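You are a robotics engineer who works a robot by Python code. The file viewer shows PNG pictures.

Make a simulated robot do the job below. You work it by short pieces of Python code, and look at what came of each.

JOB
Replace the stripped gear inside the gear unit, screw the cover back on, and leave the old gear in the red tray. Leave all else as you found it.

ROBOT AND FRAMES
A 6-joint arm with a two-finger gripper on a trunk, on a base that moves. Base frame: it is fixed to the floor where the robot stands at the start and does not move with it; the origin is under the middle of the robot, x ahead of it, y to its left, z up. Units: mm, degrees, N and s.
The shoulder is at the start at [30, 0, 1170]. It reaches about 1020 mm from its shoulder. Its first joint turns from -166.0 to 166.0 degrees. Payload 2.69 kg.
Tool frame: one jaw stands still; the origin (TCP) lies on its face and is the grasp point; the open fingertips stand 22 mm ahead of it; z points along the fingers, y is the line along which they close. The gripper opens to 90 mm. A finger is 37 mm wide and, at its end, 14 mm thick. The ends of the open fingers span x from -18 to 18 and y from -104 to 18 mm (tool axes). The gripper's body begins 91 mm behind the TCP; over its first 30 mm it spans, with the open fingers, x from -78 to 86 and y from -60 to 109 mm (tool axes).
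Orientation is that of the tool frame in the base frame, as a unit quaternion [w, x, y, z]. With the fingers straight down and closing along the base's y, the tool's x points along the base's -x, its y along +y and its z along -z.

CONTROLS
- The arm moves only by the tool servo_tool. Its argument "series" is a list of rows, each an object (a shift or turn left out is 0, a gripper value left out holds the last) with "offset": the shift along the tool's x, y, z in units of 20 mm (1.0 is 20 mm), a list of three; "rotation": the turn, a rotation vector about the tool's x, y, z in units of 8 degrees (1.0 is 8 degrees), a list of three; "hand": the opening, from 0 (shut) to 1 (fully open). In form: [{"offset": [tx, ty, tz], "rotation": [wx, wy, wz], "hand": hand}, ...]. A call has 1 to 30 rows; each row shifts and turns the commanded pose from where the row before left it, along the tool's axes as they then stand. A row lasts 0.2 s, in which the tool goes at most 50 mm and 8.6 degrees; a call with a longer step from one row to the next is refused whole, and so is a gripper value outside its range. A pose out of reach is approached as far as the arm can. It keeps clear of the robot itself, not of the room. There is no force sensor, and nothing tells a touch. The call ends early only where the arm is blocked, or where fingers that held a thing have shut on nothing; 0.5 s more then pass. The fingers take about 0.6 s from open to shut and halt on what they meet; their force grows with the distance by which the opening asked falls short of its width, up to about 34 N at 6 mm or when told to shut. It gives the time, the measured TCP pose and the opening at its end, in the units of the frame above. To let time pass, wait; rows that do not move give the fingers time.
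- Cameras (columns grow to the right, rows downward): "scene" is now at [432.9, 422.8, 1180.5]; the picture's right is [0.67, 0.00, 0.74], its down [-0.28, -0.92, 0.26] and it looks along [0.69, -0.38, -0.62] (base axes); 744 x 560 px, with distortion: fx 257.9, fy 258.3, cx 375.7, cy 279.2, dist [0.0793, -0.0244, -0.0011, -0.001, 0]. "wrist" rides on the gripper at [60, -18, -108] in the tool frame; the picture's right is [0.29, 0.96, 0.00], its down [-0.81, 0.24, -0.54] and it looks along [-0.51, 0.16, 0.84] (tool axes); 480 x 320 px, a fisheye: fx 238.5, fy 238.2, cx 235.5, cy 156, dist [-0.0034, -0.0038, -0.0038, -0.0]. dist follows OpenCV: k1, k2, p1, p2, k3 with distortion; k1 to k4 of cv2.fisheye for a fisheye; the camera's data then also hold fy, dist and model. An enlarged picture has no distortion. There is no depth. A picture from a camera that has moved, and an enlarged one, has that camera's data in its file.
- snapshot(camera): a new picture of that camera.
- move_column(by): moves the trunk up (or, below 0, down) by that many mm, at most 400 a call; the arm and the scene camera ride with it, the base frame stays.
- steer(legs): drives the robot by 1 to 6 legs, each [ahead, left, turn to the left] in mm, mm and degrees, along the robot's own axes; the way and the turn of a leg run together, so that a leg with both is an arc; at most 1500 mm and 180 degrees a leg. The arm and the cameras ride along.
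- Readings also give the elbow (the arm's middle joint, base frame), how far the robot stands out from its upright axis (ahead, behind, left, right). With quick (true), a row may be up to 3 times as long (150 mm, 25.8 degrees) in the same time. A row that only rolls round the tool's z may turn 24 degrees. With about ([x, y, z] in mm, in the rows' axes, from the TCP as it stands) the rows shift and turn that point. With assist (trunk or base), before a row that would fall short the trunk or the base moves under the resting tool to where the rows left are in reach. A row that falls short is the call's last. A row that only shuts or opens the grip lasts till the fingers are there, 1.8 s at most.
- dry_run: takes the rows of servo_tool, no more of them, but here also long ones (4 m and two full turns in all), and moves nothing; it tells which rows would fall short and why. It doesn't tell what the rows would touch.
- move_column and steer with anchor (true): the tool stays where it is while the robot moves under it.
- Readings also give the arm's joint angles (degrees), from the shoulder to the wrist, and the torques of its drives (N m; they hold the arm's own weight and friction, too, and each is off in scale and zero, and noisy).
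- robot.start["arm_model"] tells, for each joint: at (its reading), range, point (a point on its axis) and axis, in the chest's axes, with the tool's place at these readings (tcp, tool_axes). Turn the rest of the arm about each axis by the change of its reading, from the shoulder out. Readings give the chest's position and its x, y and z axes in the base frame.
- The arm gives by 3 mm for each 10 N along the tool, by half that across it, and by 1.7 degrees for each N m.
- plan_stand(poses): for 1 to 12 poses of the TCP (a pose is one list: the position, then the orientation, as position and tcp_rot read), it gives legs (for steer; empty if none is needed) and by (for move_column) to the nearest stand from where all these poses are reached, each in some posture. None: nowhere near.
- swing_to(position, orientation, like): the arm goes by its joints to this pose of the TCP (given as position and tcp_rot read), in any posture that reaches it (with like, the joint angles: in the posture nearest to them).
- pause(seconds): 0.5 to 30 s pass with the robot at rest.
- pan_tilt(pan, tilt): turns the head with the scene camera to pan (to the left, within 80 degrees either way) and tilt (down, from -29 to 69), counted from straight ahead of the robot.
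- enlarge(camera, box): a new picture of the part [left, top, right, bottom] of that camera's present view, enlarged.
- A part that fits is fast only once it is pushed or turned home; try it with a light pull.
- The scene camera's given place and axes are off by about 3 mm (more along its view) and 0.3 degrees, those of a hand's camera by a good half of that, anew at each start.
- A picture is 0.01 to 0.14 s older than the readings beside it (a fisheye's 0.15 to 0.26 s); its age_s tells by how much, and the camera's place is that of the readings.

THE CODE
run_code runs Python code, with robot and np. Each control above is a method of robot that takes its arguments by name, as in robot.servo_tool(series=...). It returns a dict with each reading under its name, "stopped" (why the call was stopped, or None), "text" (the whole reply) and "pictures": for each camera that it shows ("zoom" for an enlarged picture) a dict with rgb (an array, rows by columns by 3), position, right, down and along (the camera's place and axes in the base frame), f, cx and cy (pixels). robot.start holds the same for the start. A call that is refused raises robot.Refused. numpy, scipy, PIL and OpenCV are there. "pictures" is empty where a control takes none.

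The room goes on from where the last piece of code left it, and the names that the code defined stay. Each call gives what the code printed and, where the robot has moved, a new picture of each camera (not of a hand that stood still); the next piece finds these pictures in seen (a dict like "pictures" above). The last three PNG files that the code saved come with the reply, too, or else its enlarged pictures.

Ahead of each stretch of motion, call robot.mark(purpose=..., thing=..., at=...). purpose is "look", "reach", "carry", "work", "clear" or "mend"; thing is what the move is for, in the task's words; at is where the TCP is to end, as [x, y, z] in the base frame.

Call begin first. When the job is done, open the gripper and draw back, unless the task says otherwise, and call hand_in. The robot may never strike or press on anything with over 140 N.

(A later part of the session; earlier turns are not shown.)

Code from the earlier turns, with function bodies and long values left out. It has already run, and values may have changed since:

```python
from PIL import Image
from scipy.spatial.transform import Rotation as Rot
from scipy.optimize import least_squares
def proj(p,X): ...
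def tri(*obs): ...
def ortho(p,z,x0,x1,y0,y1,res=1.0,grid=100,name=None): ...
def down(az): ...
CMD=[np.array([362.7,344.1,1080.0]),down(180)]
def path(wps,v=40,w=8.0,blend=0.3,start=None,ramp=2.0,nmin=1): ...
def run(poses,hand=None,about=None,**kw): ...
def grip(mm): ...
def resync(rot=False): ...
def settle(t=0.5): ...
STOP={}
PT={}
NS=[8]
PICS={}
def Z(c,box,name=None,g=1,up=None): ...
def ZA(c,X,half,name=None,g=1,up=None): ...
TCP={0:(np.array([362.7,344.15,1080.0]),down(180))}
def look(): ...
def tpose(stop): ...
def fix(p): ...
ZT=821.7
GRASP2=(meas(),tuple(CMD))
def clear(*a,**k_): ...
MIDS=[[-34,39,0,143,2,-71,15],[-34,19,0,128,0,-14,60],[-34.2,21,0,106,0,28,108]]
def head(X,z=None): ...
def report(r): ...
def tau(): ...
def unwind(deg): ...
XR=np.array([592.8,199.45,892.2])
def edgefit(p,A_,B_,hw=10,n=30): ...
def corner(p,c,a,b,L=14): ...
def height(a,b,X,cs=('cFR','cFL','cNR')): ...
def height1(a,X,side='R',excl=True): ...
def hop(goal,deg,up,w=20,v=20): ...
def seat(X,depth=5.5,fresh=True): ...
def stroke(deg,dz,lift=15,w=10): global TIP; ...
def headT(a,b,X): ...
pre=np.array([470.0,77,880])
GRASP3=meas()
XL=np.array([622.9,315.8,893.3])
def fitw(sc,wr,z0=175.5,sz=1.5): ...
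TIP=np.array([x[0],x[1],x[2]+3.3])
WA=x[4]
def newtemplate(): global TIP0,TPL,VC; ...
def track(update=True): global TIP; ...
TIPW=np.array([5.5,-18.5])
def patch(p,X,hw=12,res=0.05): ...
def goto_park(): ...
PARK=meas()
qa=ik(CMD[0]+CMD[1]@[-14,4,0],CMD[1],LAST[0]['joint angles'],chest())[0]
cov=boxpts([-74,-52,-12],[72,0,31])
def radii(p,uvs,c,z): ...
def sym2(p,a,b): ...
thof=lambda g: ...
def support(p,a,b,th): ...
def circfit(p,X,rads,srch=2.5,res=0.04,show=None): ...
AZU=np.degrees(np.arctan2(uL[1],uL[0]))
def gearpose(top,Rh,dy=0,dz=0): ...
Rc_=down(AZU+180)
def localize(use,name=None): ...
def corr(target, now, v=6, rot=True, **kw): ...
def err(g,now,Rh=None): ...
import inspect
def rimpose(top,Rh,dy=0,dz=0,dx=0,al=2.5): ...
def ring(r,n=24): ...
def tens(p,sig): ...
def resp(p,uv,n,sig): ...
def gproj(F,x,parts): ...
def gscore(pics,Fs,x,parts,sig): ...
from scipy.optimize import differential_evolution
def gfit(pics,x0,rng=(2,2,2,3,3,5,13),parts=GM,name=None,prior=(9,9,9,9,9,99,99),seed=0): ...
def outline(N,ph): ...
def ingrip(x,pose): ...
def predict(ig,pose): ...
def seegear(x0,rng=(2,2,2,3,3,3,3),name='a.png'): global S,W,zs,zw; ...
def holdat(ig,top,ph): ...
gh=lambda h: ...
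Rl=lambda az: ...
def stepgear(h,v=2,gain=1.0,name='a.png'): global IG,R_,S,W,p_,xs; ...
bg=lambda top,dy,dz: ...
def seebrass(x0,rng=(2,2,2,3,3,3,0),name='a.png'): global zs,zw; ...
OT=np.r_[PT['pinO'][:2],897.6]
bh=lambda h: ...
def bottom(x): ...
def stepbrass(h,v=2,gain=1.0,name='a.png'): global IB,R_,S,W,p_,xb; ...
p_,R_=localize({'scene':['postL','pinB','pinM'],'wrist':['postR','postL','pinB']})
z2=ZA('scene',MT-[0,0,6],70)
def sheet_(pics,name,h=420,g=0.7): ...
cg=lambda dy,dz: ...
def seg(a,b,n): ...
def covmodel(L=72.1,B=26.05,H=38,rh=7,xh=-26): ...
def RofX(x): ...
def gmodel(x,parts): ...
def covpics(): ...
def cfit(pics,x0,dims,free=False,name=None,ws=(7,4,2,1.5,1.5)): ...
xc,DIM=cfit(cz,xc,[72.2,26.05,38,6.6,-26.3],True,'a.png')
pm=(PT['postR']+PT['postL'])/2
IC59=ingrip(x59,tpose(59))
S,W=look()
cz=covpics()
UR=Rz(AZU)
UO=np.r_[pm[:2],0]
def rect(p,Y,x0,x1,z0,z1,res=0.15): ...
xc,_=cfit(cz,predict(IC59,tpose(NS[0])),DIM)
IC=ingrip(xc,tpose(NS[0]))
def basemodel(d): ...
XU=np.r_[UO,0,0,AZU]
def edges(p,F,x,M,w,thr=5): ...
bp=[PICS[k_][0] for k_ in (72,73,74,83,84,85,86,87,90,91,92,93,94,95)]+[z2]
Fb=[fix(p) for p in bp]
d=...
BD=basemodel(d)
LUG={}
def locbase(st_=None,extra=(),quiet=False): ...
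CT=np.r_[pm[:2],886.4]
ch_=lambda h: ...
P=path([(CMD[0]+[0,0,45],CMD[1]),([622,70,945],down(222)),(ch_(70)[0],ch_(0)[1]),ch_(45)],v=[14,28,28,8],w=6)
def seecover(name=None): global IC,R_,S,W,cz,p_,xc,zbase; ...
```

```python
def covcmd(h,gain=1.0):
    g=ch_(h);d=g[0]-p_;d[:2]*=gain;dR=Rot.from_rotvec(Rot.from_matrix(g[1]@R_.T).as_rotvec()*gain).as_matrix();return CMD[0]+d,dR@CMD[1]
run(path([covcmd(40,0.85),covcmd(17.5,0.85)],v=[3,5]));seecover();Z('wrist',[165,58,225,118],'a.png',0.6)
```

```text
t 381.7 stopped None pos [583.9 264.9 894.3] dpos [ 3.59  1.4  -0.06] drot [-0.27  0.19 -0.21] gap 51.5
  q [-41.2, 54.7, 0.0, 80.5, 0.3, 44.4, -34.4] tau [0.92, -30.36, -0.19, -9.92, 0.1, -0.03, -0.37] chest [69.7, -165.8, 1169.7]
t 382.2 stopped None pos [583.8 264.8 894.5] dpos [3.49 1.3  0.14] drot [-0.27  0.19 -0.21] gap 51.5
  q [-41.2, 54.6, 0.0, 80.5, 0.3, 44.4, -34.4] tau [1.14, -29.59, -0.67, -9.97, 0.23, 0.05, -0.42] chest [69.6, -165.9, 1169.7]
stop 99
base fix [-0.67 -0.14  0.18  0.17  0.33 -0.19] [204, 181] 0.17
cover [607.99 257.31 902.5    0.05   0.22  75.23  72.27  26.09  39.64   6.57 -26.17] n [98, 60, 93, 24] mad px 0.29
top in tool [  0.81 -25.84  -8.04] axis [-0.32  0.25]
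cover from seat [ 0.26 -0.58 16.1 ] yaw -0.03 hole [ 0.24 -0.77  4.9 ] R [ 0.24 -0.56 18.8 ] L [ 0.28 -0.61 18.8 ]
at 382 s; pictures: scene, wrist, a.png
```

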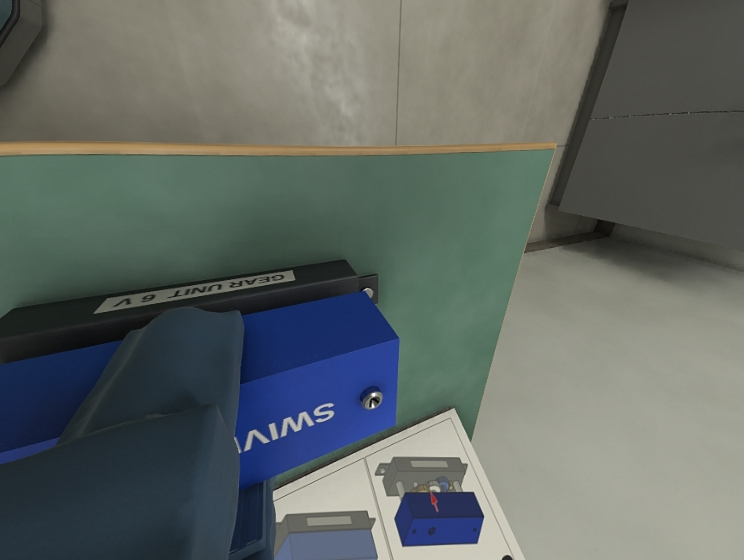

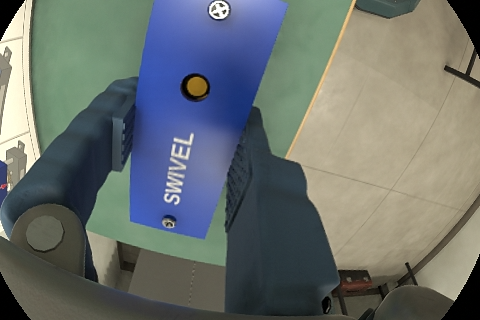

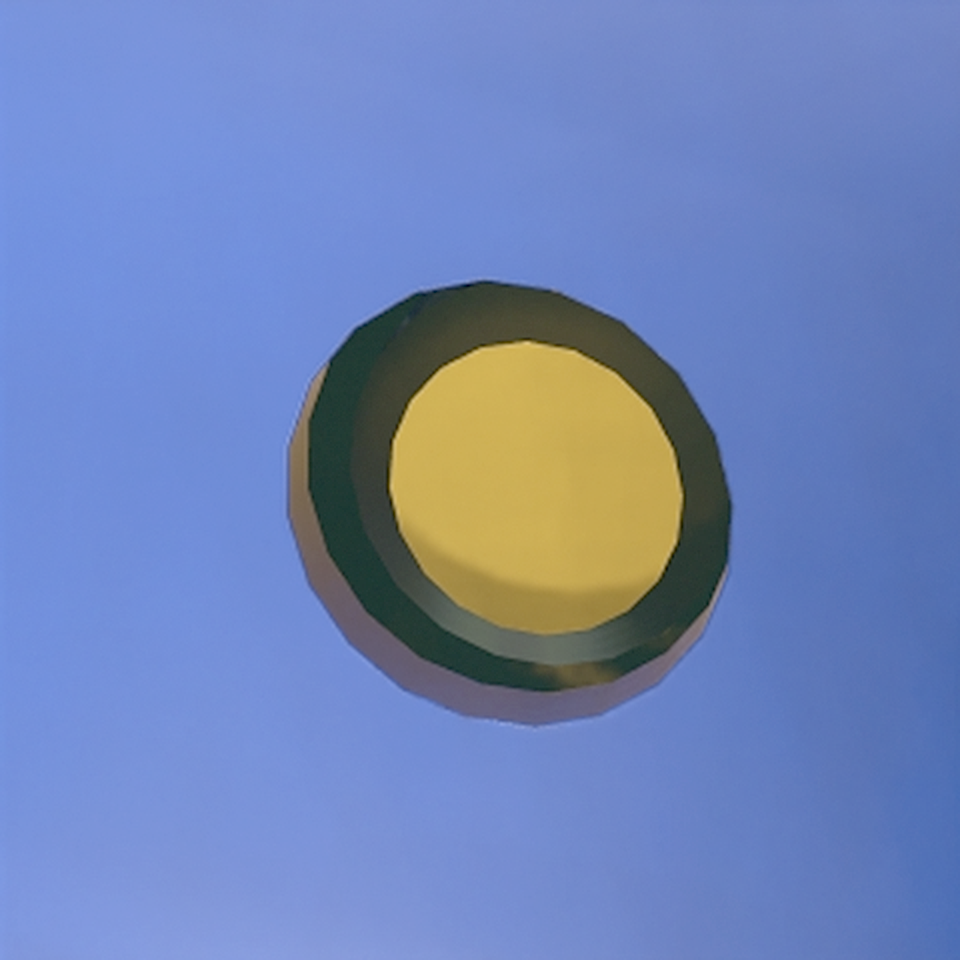

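```python
g=covcmd(8,0.7);run(path([(g[0],CMD[1])],v=2.5));seecover();zq=Z('wrist',[165,58,225,118],'a.png',0.6)
print('shaft top seen at',circfit(zq,OT,[4.5],2.5)[0]-OT)
```

```text
t 383.3 stopped None pos [582.9 263.9 885.7] dpos [ 2.75  0.01 -0.46] drot [-0.27  0.19 -0.21] gap 51.5
  q [-41.1, 55.3, 0.0, 80.5, 0.3, 43.8, -34.4] tau [0.35, -29.11, -0.54, -9.56, 0.18, 0.05, -0.4] chest [69.6, -165.9, 1169.7]
t 383.9 stopped None pos [582.9 263.9 885.6] dpos [ 2.75  0.01 -0.56] drot [-0.27  0.19 -0.21] gap 51.5
  q [-41.1, 55.3, 0.0, 80.5, 0.3, 43.8, -34.4] tau [1.31, -29.97, -0.8, -10.35, 0.12, 0.05, -0.43] chest [69.6, -165.9, 1169.7]
stop 100
base fix [ 0.07  0.35  1.7   0.14  0.41 -0.21] [200, 176] 0.15
cover [607.76 256.87 895.18   0.14   0.21  75.3   72.18  26.09  39.64   6.57 -26.17] n [92, 73, 95, 24] mad px 0.25
top in tool [  0.86 -25.78  -8.13] axis [-0.18  0.3 ]
cover from seat [ 0.03 -1.03  8.78] yaw 0.04 hole [ 0.04 -1.23 -2.46] R [ 0.08 -1.02 11.39] L [-0.02 -1.04 11.57]
shaft top seen at [-0.08 -0.48  0.  ]
at 384 s; pictures: scene, wrist, a.png
```

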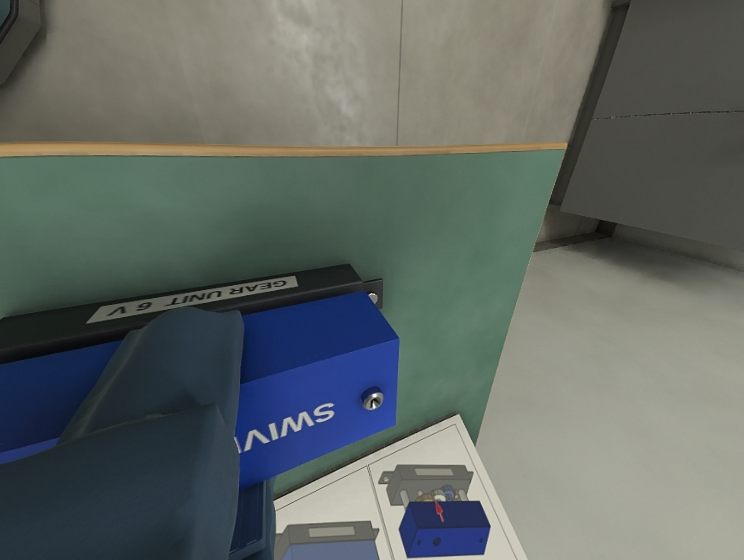

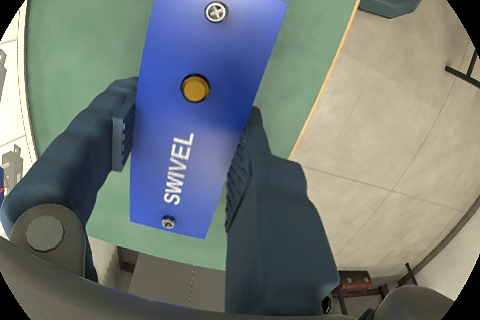

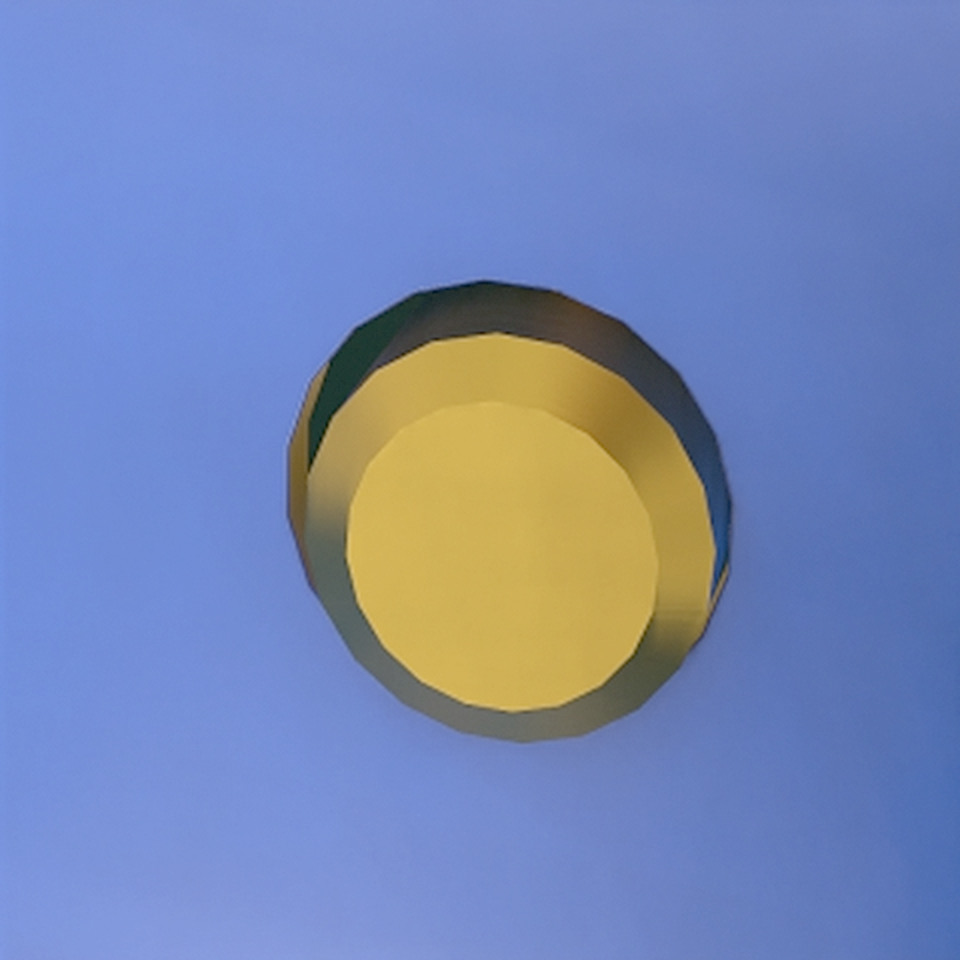

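```python
def screws(name='a.png'):
    M=RofX(xc);o=[ZA('wrist',xc[:3]+M@[-60.15,0,5],22),ZA('wrist',xc[:3]+M@[60.15,0,5],22),ZA('scene',xc[:3]+M@[60.15,0,5],32)];sheet_(o,name,480,0.8);return o
o=screws()
```

```text
at 384 s; pictures: a.png
```

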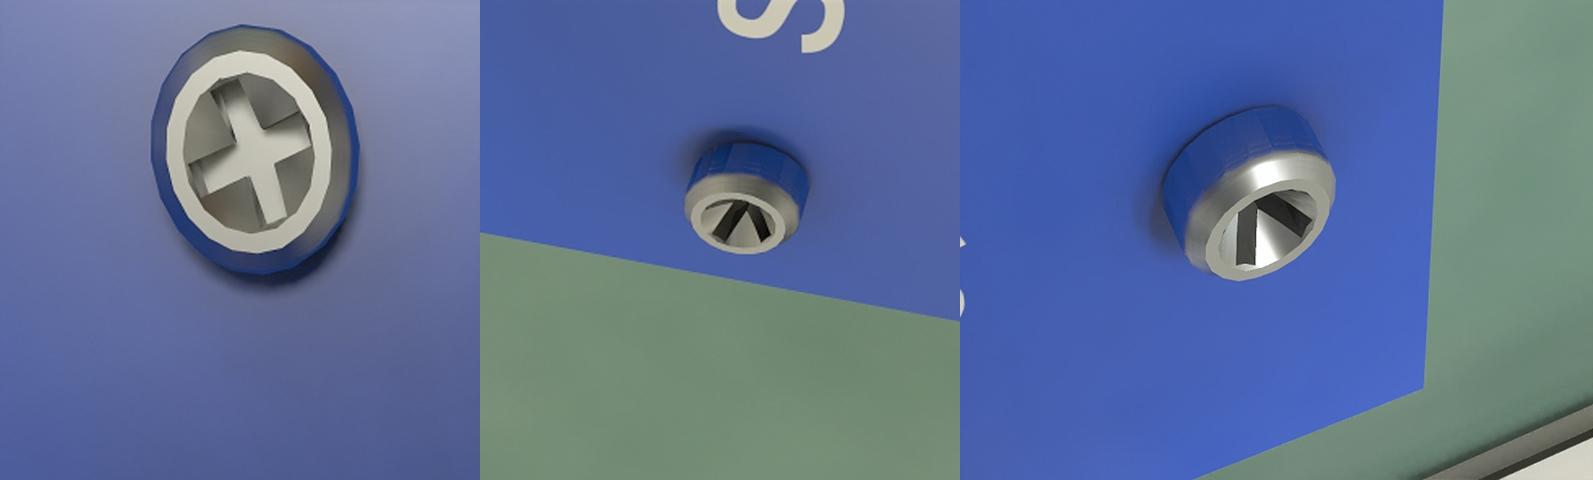

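```python
run(path([(covcmd(8.3,0.9)[0],CMD[1]),(covcmd(4,0.9)[0],CMD[1])],v=[0.7,1.5]));seecover();o=screws()
```

```text
t 385.3 stopped None pos [582.7 265.8 880.8] dpos [ 2.55  0.98 -0.48] drot [-0.27  0.19 -0.21] gap 51.5
  q [-41.3, 56.0, 0.0, 80.0, 0.3, 43.6, -34.2] tau [0.99, -31.72, -0.18, -9.97, 0.23, -0.29, -0.46] chest [69.7, -165.9, 1169.7]
t 385.8 stopped None pos [582.8 265.7 881.1] dpos [ 2.65  0.88 -0.18] drot [-0.43  0.21 -0.21] gap 51.5
  q [-41.3, 56.0, 0.0, 79.9, 0.3, 43.7, -34.3] tau [1.04, -30.83, 0.27, -10.89, 0.21, -0.26, -0.45] chest [69.6, -165.9, 1169.7]
stop 101
base fix [ 0.17  0.6   0.71  0.29  0.46 -0.22] [193, 165] 0.18
cover [607.77 258.91 889.64   0.01   0.3   75.3   72.17  26.09  39.64   6.57 -26.17] n [84, 70, 96, 24] mad px 0.25
top in tool [  0.87 -25.78  -8.11] axis [-0.3   0.31]
cover from seat [0.04 1.01 3.24] yaw 0.04 hole [ 0.05  0.81 -7.94] R [0.09 1.02 6.  ] L [-0.    1.    5.88]
at 386 s; pictures: scene, wrist, a.png
```

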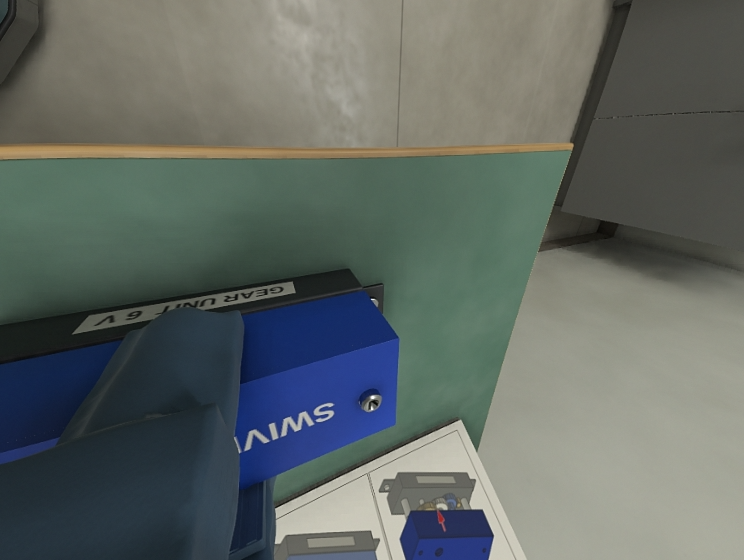

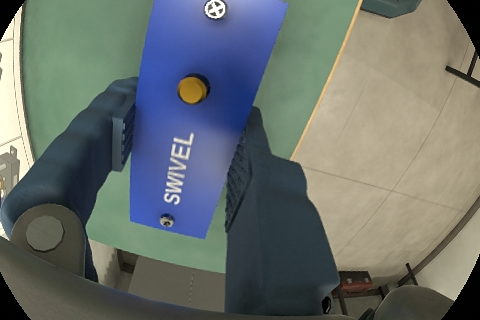

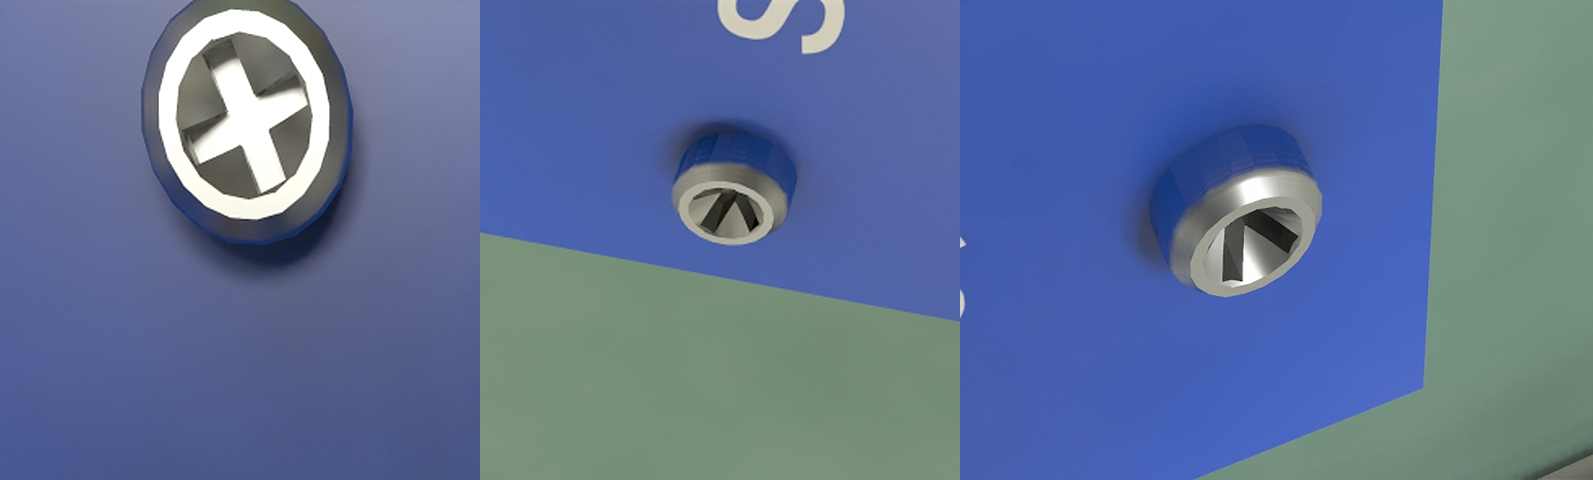

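```python
run(path([(covcmd(2.8,0.45)[0],CMD[1]),(covcmd(-1.0,0.45)[0],CMD[1])],v=[0.7,1.5]));seecover();o=screws()
```

```text
t 387.0 stopped None pos [582.8 265.  878. ] dpos [2.65 0.63 1.09] drot [-0.27  0.19 -0.21] gap 51.5
  q [-41.2, 56.2, 0.0, 80.1, 0.3, 43.3, -34.3] tau [1.87, -28.71, -0.33, -10.31, 0.12, -0.07, -0.4] chest [69.5, -165.9, 1169.8]
t 387.5 stopped None pos [582.9 265.  878. ] dpos [2.75 0.63 1.09] drot [-0.43  0.21 -0.21] gap 51.5
  q [-41.2, 56.2, 0.0, 80.0, 0.2, 43.3, -34.3] tau [0.78, -28.79, -0.81, -10.1, 0.09, 0.09, -0.41] chest [69.5, -165.9, 1169.8]
stop 102
base fix [ 0.25  0.12  0.77  0.21  0.41 -0.24] [191, 163] 0.17
cover [607.94 257.74 886.64  -0.09   0.27  75.28  72.17  26.09  39.64   6.57 -26.17] n [84, 71, 96, 24] mad px 0.25
top in tool [  0.86 -25.78  -8.11] axis [-0.32  0.3 ]
cover from seat [ 0.21 -0.16  0.24] yaw 0.02 hole [  0.21  -0.35 -10.89] R [ 0.24 -0.14  3.09] L [ 0.19 -0.17  2.79]
at 388 s; pictures: scene, wrist, a.png
```

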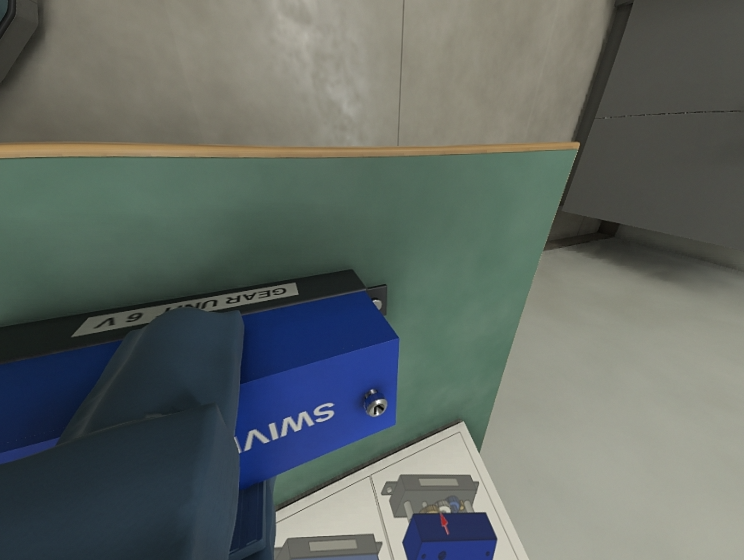

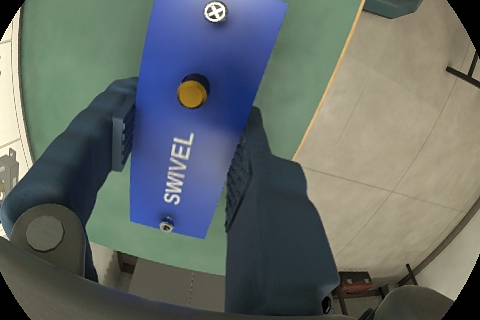

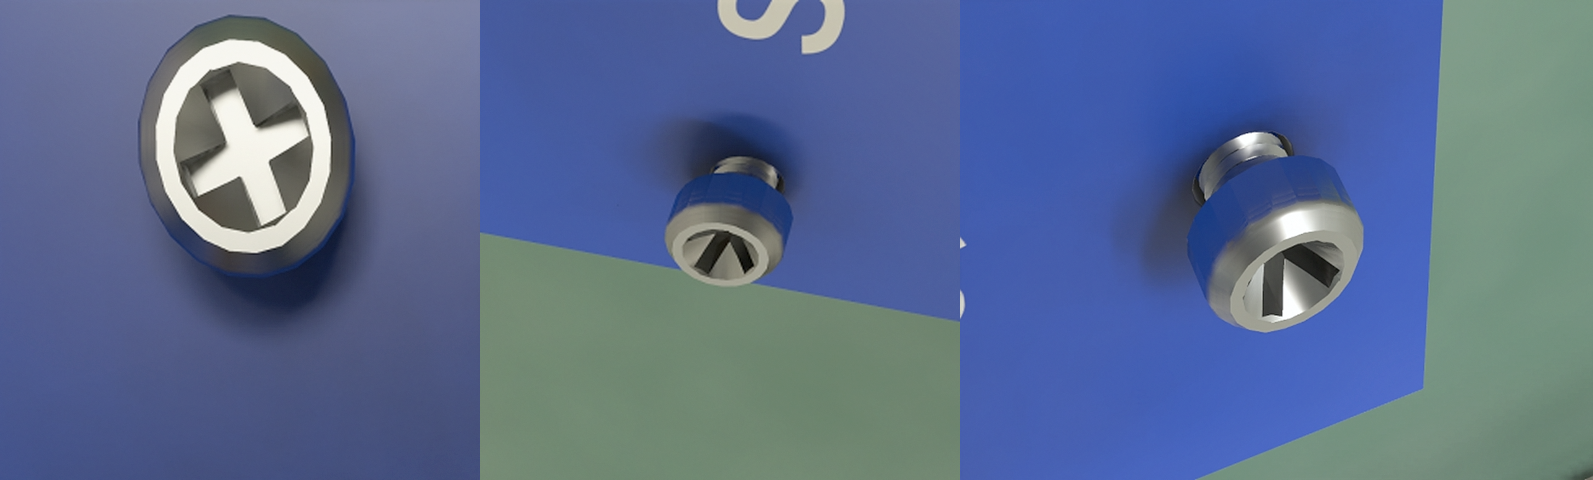

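```python
SCR0=o
robot.mark(purpose='clear',thing='cover',at=[float(x) for x in CMD[0]+[0,0,45]])
grip(62);resync(True);a=CMD[0]+Rc_[:,1]*4
run(path([(a+[0,0,2],CMD[1]),(a+[0,0,45],Rc_)],v=[3,14]));settle();S,W=look()
zbase=ZA('scene',UO+UR@[0,27,833],100);p_,R_=locbase(extra=[zbase])
cz=[ZA('wrist',CT+UR@[-36,0,0],70),ZA('wrist',CT+UR@[36,0,0],60),ZA('scene',CT+UR@[50,0,-15],80),ZA('scene',CT+UR@[-50,0,-15],100)]
xc,_=cfit(cz,xc,DIM);print(xc[:3]-CT);SCR1=screws()
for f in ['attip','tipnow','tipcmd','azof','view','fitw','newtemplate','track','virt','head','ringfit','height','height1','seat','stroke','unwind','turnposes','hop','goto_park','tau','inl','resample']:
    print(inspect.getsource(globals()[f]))
print(TIP,TIPW,WA,XR,XL,PARK,MIDS,qa,pre,GRASP3[0] if isinstance(GRASP3,tuple) else GRASP3,[type(a) for a in GRASP3],GRASP2[0])
```

```text
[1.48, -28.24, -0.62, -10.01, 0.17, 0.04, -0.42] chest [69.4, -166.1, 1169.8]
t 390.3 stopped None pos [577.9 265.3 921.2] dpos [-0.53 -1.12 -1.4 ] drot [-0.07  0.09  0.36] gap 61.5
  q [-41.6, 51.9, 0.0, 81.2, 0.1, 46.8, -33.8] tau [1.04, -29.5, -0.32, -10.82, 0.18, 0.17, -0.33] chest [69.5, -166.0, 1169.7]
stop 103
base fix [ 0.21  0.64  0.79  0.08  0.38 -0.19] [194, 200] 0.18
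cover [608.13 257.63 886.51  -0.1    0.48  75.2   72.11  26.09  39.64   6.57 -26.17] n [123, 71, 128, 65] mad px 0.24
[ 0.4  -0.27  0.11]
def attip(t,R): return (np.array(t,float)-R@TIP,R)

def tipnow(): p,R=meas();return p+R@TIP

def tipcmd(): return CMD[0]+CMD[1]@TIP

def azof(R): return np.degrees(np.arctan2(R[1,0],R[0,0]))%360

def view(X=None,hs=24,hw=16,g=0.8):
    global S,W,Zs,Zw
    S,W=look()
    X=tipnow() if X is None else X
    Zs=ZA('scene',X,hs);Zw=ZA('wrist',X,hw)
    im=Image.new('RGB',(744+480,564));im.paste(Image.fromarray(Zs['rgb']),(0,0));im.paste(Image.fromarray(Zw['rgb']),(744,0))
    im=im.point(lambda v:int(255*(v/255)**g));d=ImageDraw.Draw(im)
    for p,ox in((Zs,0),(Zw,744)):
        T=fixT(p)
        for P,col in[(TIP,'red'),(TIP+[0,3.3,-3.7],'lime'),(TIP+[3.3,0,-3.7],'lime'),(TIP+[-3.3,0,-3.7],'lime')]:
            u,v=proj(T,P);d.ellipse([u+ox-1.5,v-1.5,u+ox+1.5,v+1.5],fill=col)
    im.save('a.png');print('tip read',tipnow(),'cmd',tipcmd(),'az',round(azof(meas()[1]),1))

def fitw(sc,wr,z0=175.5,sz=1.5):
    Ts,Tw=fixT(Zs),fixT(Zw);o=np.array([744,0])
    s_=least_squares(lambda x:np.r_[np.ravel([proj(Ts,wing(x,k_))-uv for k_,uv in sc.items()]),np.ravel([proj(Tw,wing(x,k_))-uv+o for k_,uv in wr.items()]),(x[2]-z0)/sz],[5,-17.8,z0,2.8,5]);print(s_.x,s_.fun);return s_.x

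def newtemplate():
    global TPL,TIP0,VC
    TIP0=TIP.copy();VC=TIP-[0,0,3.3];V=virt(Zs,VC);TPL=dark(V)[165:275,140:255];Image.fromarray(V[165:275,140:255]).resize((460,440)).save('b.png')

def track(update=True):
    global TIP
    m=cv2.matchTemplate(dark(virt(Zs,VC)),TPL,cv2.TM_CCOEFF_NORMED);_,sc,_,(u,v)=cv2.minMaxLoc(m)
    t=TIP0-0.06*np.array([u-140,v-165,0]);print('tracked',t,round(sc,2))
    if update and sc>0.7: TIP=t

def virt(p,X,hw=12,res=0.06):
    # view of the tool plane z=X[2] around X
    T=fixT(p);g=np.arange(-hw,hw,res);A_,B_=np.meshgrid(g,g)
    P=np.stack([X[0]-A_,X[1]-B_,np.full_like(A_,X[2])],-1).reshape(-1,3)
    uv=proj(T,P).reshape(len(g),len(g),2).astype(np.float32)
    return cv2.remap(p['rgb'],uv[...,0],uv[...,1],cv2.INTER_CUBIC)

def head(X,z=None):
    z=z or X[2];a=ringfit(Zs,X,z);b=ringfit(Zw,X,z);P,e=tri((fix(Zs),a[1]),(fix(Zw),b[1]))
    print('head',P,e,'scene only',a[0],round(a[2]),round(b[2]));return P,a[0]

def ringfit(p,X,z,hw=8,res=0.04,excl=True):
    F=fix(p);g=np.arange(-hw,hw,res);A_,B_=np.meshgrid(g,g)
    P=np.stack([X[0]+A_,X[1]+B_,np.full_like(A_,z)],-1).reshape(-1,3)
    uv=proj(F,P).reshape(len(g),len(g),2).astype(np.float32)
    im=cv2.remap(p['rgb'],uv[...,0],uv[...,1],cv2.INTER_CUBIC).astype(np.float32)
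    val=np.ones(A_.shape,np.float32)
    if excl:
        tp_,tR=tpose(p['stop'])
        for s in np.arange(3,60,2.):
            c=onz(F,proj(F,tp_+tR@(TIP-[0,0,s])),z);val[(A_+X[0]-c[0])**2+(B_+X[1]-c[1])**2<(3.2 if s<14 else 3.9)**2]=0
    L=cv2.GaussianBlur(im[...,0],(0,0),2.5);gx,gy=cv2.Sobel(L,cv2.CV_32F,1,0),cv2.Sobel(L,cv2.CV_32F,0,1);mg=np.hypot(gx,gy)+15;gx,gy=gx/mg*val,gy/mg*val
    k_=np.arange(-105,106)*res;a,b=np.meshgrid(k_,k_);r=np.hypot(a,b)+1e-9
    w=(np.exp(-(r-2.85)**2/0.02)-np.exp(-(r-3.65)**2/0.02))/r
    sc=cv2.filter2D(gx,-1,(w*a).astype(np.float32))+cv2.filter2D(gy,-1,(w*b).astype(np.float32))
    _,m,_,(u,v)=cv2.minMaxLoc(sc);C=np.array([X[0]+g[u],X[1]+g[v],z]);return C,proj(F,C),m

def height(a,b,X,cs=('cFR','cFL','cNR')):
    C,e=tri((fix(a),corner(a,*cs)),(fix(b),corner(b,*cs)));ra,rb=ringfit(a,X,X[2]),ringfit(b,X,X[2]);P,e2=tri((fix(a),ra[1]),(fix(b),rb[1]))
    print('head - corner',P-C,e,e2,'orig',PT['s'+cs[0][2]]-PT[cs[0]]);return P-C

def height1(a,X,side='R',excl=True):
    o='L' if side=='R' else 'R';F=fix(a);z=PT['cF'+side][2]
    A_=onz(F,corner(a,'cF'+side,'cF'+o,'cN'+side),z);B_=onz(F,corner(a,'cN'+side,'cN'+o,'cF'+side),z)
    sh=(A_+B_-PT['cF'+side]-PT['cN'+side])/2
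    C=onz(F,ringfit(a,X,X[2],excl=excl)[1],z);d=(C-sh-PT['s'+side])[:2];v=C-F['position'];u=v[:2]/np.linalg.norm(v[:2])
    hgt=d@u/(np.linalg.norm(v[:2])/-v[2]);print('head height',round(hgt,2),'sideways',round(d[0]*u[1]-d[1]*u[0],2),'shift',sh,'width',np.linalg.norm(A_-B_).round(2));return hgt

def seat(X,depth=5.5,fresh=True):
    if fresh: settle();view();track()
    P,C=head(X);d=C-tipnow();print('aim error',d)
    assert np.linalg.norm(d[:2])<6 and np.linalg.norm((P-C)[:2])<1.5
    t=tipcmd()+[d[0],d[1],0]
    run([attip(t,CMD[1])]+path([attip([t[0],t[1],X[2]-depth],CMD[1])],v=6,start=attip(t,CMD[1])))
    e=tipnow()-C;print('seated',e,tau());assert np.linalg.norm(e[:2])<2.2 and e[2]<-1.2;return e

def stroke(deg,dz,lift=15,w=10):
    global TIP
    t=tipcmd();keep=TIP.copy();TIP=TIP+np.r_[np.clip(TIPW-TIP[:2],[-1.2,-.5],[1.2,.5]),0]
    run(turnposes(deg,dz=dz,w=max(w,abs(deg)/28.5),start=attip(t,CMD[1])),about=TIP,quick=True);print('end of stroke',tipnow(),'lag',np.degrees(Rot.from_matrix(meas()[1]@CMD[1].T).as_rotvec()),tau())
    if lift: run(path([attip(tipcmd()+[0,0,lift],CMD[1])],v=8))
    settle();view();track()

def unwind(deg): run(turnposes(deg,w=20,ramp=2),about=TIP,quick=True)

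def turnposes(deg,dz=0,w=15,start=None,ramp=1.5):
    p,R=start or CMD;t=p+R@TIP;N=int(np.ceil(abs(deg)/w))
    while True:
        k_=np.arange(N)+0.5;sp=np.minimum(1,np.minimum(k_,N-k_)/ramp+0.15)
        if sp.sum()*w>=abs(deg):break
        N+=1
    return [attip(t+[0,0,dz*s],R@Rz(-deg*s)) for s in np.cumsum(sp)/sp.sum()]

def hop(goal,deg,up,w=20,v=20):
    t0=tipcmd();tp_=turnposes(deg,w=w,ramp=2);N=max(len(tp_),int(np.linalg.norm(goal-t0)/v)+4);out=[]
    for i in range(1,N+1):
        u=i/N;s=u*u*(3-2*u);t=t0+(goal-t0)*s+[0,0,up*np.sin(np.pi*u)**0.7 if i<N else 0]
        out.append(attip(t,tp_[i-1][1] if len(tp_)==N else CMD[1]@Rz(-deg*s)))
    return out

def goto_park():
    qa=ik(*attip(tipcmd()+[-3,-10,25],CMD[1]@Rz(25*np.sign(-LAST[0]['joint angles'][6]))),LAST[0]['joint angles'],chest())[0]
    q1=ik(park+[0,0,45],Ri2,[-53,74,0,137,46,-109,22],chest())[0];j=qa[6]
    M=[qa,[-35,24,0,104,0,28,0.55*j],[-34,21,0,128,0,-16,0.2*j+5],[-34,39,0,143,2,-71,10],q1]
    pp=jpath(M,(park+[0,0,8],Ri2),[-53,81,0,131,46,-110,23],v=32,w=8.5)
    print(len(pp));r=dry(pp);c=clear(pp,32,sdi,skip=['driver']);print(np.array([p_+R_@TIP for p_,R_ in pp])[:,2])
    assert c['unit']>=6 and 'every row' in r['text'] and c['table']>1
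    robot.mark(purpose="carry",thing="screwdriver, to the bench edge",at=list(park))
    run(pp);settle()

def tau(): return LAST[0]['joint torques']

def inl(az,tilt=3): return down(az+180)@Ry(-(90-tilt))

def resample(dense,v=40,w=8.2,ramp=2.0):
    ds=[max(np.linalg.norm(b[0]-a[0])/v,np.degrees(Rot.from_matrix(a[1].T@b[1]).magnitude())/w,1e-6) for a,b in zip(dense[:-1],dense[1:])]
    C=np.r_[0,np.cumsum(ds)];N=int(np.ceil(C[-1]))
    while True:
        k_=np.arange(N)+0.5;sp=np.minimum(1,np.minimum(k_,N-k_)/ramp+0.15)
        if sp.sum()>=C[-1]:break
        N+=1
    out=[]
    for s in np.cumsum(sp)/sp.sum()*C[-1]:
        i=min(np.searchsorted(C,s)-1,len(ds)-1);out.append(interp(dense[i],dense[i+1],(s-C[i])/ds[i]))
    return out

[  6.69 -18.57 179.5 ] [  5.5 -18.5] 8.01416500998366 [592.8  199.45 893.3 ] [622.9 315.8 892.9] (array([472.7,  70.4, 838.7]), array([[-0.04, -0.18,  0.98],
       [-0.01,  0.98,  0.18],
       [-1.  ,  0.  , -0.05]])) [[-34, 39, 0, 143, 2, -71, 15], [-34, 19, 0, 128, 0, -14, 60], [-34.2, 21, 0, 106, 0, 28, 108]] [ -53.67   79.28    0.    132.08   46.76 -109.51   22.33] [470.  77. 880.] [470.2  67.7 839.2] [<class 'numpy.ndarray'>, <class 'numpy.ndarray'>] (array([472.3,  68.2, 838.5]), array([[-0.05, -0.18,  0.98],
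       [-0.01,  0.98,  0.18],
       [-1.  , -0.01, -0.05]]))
at 390 s; pictures: scene, wrist, a.png
```

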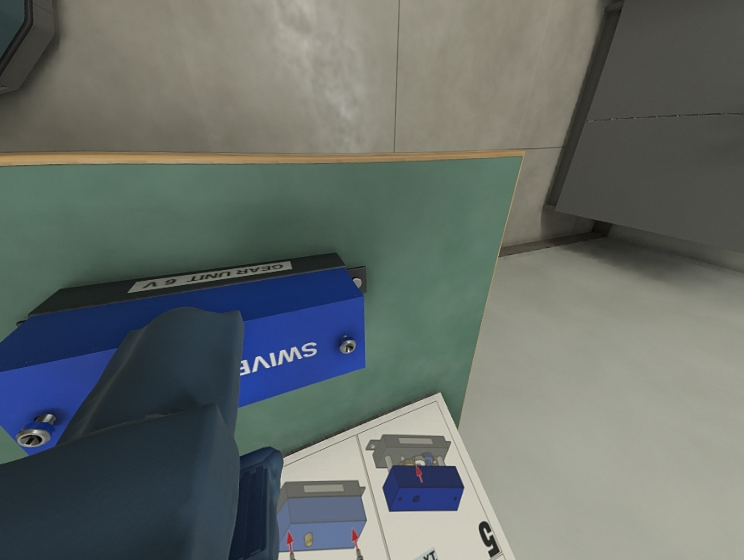

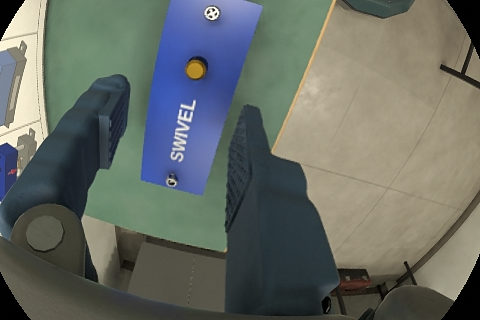

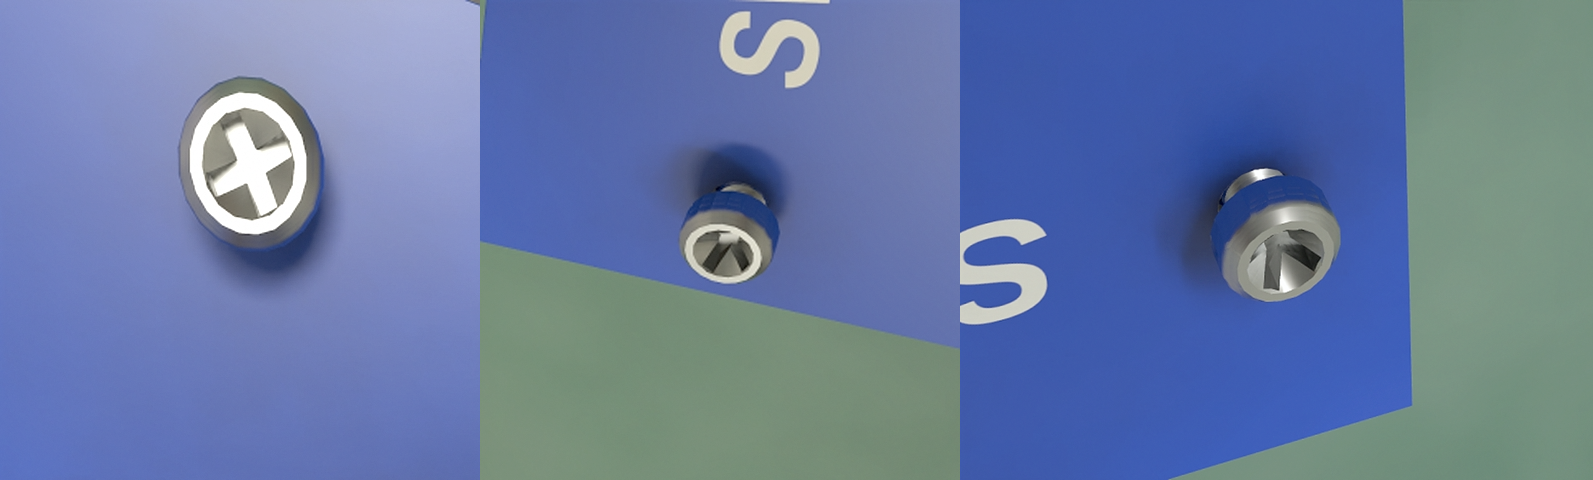

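```python
import linecache
SRC={k_:''.join(v_[2]) for k_,v_ in linecache.cache.items() if k_.startswith('code')}
ks=sorted(SRC,key=lambda s:int(s[4:]));i0=[i for i,k_ in enumerate(ks) if 'GRASP3=' in SRC[k_]][0]
for k_ in ks[i0-2:i0+5]: print('###',k_);print(SRC[k_])
zR=ZA('scene',XR,32)
Image.fromarray(np.hstack([patch(p,X,6,0.03)[::-1] for p,X in ((SCR1[0],XR),(zR,XR),(SCR1[1],XL),(SCR1[2],XL))])).save('a.png')
for a,b,X in ((SCR1[0],zR,XR),(SCR1[1],SCR1[2],XL)):
    print(tri((fix(a),circfit(a,X,[2.85,3.65],2)[1]),(fix(b),circfit(b,X,[2.85,3.65],2)[1])))
```

```text
### code94

run(path([(CMD[0]+Rc_@[0,-2.0,0],Rc_)],v=1));settle();S,W=look()
Zs=Z('scene',[240,240,500,437],'a.png',0.8)

### code95

robot.mark(purpose="mend",thing="cover: set back, left screw still holds",at=list(COV0[0][0]))
run(path([(CMD[0]+[0,0,-10],Rc_)],v=5))
grip(64)
Ri=inl(10.3,3.1);pre=np.array([470.0,77,880])
qa=ik(CMD[0]+Rc_@[0,4,-45],Rc_,LAST[0]['joint angles'],chest())[0]
pp=jpath([qa,[-38,35,0,121,0,-2,-12],[-37,44,0,141,6,-58,3]],(pre,Ri),[-54,75,0,135,48,-109,22],v=35)
print(len(pp));r=dry(pp);c=clear(pp[3:],64);print(np.array([p_ for p_,R_ in pp])[:6])
if min(c.values())>=5 and 'every row' in r['text']:
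    robot.mark(purpose="mend",thing="screwdriver",at=[469,70,839])
    run(pp,hand={6:50/90});settle();S,W=look()
    Zw=Z('wrist',[80,0,340,260],'b.png',0.7);Zs=Z('scene',[120,195,320,347],'a.png')

### code96

resync();Ri=inl(11.0,3.0);p0=CMD[0].copy();R0=CMD[1]
run(path([(p0+R0@[20,-9,-1.5],Ri),(p0+R0@[40,-12,-1.5],Ri)],v=12))
grip(0);settle();S,W=look();GRASP3=meas()
Zw=Z('wrist',[110,50,290,230],'b.png',0.6)

### code97

TIP=np.array([4.5,-18.5,179.]);XL=np.array([622.9,315.8,893.3])
q1=ik(CMD[0]+[0,0,40],Ri,LAST[0]['joint angles'],chest())[0]
goal=attip(XL+[0,0,14],down(130))
pp=jpath([q1,[-35,39,0,143,2,-71,15],[-37,21,0,125,0,-14,35],[-39.5,29,0,93,0,38,62]],goal,[-41,50,0,57,0,72,92],v=32)
print(len(pp));r=dry(pp);c=clear(pp,32,sdi,skip=['driver']);print(np.array([p_+R_@TIP for p_,R_ in pp])[:,2])
if c['unit']>=8 and c['sheet']>30 and 'every row' in r['text']:
    robot.mark(purpose="mend",thing="left cover screw: unscrew the rest",at=list(attip(XL,down(130))[0]))
    run(pp);settle();view()
    ortho(fix(Zs),XL[2],XL[0]-10,XL[0]+10,XL[1]-10,XL[1]+10,0.03,grid=5,name='b.png')

### code98

### code99

QUIET[0]=True;resync()
TIPW=np.array([5.5,-18.5])
run(path([attip([623.4,315.6,900],down(115))],v=8));
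seat(XL,6.5);stroke(270,0.0,lift=16)
head(XL);height(Zs,Zw,XL,('cNL','cNR','cFL'))
Zb=ZA('scene',XL,50);HL.append(height1(Zb,XL,'L'))

### code100

(array([592.5 , 200.15, 894.07]), array([0.07, 0.07]))
(array([623.32, 315.95, 893.86]), array([0.09, 0.09]))
at 390 s; pictures: a.png
```

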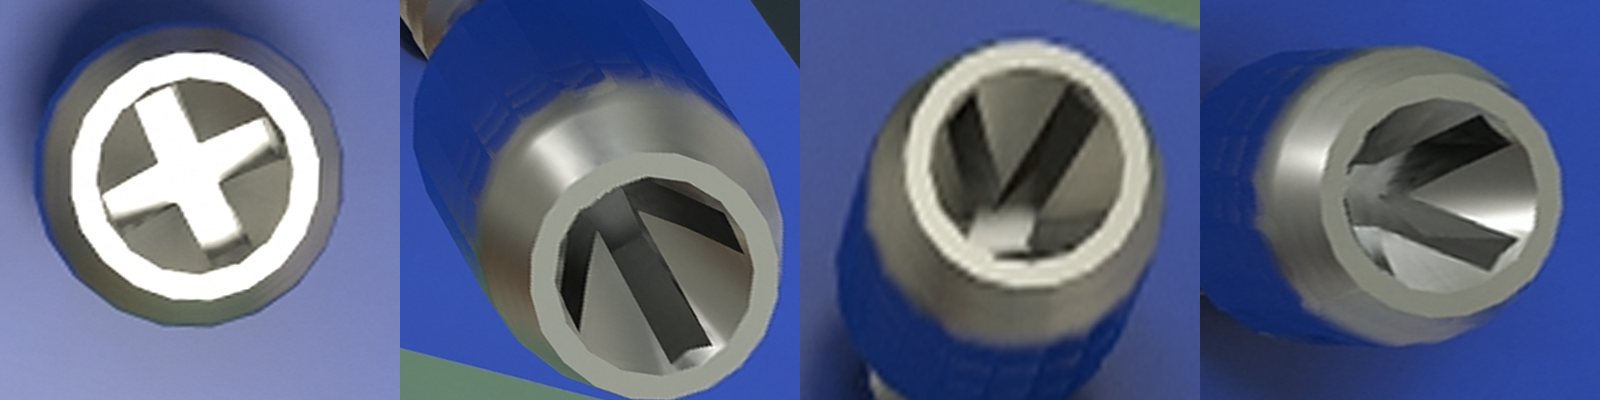

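```python
CROSS={'R':23.7,'L':49.3};XR=np.array([592.5,200.0,893.9]);XL=np.array([623.2,316.0,893.9])
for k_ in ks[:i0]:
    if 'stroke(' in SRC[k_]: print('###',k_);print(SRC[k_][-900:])
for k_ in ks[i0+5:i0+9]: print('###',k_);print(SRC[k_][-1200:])
ims=[np.array(ortho(fix(p),z,430,680,30,120,0.3,20)) for p,z in ((PICS[96][1],837.5),(PICS[97][1],837.5),(PICS[96][0],826.5))]
Image.fromarray(np.hstack(ims)).save('a.png')
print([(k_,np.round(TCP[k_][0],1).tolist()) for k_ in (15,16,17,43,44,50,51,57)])
sheet_([PICS[17][1],PICS[51][1],PICS[57][1]],'b.png',400)
```

```text
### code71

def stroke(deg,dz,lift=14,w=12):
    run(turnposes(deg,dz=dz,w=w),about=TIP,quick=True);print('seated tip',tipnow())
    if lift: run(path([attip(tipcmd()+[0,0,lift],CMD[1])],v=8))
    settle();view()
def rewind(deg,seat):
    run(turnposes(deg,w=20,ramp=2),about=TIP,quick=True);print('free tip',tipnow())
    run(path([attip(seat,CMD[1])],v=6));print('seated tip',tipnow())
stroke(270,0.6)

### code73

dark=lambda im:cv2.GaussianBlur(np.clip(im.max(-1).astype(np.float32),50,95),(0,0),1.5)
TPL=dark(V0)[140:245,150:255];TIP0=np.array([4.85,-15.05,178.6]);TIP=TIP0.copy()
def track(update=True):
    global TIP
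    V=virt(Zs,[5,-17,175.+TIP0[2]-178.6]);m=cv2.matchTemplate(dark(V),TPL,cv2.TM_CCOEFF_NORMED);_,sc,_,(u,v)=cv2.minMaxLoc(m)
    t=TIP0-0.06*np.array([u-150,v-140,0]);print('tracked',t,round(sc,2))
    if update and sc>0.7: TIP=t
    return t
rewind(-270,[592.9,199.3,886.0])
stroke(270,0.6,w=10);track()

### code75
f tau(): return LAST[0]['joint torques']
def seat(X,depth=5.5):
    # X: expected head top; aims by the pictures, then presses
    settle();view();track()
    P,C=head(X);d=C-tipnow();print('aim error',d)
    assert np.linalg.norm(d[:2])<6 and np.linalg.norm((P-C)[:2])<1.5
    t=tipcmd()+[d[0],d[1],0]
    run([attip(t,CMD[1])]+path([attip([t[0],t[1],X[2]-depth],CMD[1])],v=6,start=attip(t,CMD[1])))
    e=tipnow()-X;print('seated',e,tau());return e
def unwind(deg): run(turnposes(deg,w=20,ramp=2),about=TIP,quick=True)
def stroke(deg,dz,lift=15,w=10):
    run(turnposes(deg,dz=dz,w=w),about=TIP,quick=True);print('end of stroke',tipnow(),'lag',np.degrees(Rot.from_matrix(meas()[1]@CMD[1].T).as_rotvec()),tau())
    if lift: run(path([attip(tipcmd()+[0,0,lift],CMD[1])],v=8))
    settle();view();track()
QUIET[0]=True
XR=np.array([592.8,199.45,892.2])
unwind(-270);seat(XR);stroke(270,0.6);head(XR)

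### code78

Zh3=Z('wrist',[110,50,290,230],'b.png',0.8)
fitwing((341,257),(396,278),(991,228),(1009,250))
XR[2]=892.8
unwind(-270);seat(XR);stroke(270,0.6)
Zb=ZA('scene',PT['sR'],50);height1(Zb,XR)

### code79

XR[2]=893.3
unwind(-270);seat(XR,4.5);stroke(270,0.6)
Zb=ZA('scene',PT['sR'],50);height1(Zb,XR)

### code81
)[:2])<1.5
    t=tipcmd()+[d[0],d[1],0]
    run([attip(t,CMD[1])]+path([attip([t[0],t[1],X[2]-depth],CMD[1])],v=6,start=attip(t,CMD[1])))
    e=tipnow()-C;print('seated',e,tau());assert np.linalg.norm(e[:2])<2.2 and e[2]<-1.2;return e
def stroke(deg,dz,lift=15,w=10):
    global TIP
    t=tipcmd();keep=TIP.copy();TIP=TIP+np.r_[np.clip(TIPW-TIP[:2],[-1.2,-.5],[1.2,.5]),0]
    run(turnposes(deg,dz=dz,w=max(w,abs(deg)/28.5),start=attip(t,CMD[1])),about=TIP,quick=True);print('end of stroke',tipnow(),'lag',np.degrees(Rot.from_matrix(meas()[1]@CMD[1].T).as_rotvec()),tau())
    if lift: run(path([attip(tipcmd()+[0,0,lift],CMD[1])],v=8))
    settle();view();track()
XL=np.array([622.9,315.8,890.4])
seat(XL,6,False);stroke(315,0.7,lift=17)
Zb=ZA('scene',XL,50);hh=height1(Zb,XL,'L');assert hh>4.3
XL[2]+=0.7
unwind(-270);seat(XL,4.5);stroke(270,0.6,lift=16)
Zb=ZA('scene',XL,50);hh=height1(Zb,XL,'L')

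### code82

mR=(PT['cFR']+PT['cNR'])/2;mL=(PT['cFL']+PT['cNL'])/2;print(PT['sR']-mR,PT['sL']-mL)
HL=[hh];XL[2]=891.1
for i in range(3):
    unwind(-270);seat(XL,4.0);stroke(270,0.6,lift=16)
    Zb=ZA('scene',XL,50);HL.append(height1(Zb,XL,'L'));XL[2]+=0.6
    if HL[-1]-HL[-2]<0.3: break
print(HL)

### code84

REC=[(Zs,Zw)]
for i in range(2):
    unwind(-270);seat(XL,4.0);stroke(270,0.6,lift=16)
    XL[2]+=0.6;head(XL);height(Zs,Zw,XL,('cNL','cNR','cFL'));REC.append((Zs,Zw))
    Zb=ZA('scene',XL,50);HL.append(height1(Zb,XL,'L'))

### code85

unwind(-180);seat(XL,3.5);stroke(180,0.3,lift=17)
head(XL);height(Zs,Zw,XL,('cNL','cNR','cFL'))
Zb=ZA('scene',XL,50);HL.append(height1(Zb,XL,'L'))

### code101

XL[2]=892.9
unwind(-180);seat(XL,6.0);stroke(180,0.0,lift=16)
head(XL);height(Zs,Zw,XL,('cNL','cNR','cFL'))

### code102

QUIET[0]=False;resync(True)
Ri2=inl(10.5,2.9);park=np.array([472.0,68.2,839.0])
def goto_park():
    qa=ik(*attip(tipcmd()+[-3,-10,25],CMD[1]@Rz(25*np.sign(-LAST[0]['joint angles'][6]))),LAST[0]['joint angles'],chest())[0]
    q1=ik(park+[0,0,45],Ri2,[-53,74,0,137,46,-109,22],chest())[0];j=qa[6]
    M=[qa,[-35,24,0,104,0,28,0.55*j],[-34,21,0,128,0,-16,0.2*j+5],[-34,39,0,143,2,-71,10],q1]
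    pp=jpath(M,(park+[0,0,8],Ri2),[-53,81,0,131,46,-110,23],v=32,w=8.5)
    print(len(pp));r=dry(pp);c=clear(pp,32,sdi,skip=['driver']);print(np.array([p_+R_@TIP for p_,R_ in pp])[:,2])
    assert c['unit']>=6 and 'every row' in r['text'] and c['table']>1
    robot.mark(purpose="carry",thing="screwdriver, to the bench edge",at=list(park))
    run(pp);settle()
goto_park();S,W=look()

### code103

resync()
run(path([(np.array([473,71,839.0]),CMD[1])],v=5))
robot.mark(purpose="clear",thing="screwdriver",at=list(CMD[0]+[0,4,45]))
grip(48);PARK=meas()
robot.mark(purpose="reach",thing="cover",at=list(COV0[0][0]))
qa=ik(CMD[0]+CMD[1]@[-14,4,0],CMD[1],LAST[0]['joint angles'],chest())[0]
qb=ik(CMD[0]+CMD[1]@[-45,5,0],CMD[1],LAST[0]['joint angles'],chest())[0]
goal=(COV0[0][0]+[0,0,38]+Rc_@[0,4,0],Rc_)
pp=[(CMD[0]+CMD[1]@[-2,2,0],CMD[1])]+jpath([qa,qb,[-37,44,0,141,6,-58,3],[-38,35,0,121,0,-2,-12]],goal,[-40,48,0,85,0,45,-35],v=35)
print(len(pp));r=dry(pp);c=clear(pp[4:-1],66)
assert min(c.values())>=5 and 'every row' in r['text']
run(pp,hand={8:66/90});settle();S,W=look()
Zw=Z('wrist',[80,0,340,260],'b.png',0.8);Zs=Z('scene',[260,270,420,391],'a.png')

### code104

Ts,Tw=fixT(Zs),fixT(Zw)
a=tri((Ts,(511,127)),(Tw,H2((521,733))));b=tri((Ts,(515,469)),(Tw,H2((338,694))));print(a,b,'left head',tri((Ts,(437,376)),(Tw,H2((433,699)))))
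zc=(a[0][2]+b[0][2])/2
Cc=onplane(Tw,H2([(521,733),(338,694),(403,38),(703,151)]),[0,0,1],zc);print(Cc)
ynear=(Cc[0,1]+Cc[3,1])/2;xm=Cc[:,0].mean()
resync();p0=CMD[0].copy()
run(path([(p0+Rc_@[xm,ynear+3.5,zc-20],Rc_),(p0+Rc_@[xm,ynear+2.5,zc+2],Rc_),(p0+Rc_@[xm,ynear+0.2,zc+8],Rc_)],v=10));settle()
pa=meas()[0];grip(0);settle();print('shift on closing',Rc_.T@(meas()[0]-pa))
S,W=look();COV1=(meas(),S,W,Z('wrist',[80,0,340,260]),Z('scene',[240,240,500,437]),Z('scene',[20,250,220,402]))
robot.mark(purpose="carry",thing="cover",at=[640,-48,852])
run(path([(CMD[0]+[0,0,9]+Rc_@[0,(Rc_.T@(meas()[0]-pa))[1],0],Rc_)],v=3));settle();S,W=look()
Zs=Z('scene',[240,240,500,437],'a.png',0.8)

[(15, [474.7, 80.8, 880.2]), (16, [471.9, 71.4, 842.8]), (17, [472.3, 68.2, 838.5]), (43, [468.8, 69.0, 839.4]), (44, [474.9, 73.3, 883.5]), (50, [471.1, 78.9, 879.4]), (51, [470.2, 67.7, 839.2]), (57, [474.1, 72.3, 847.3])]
at 390 s; pictures: a.png, b.png
```

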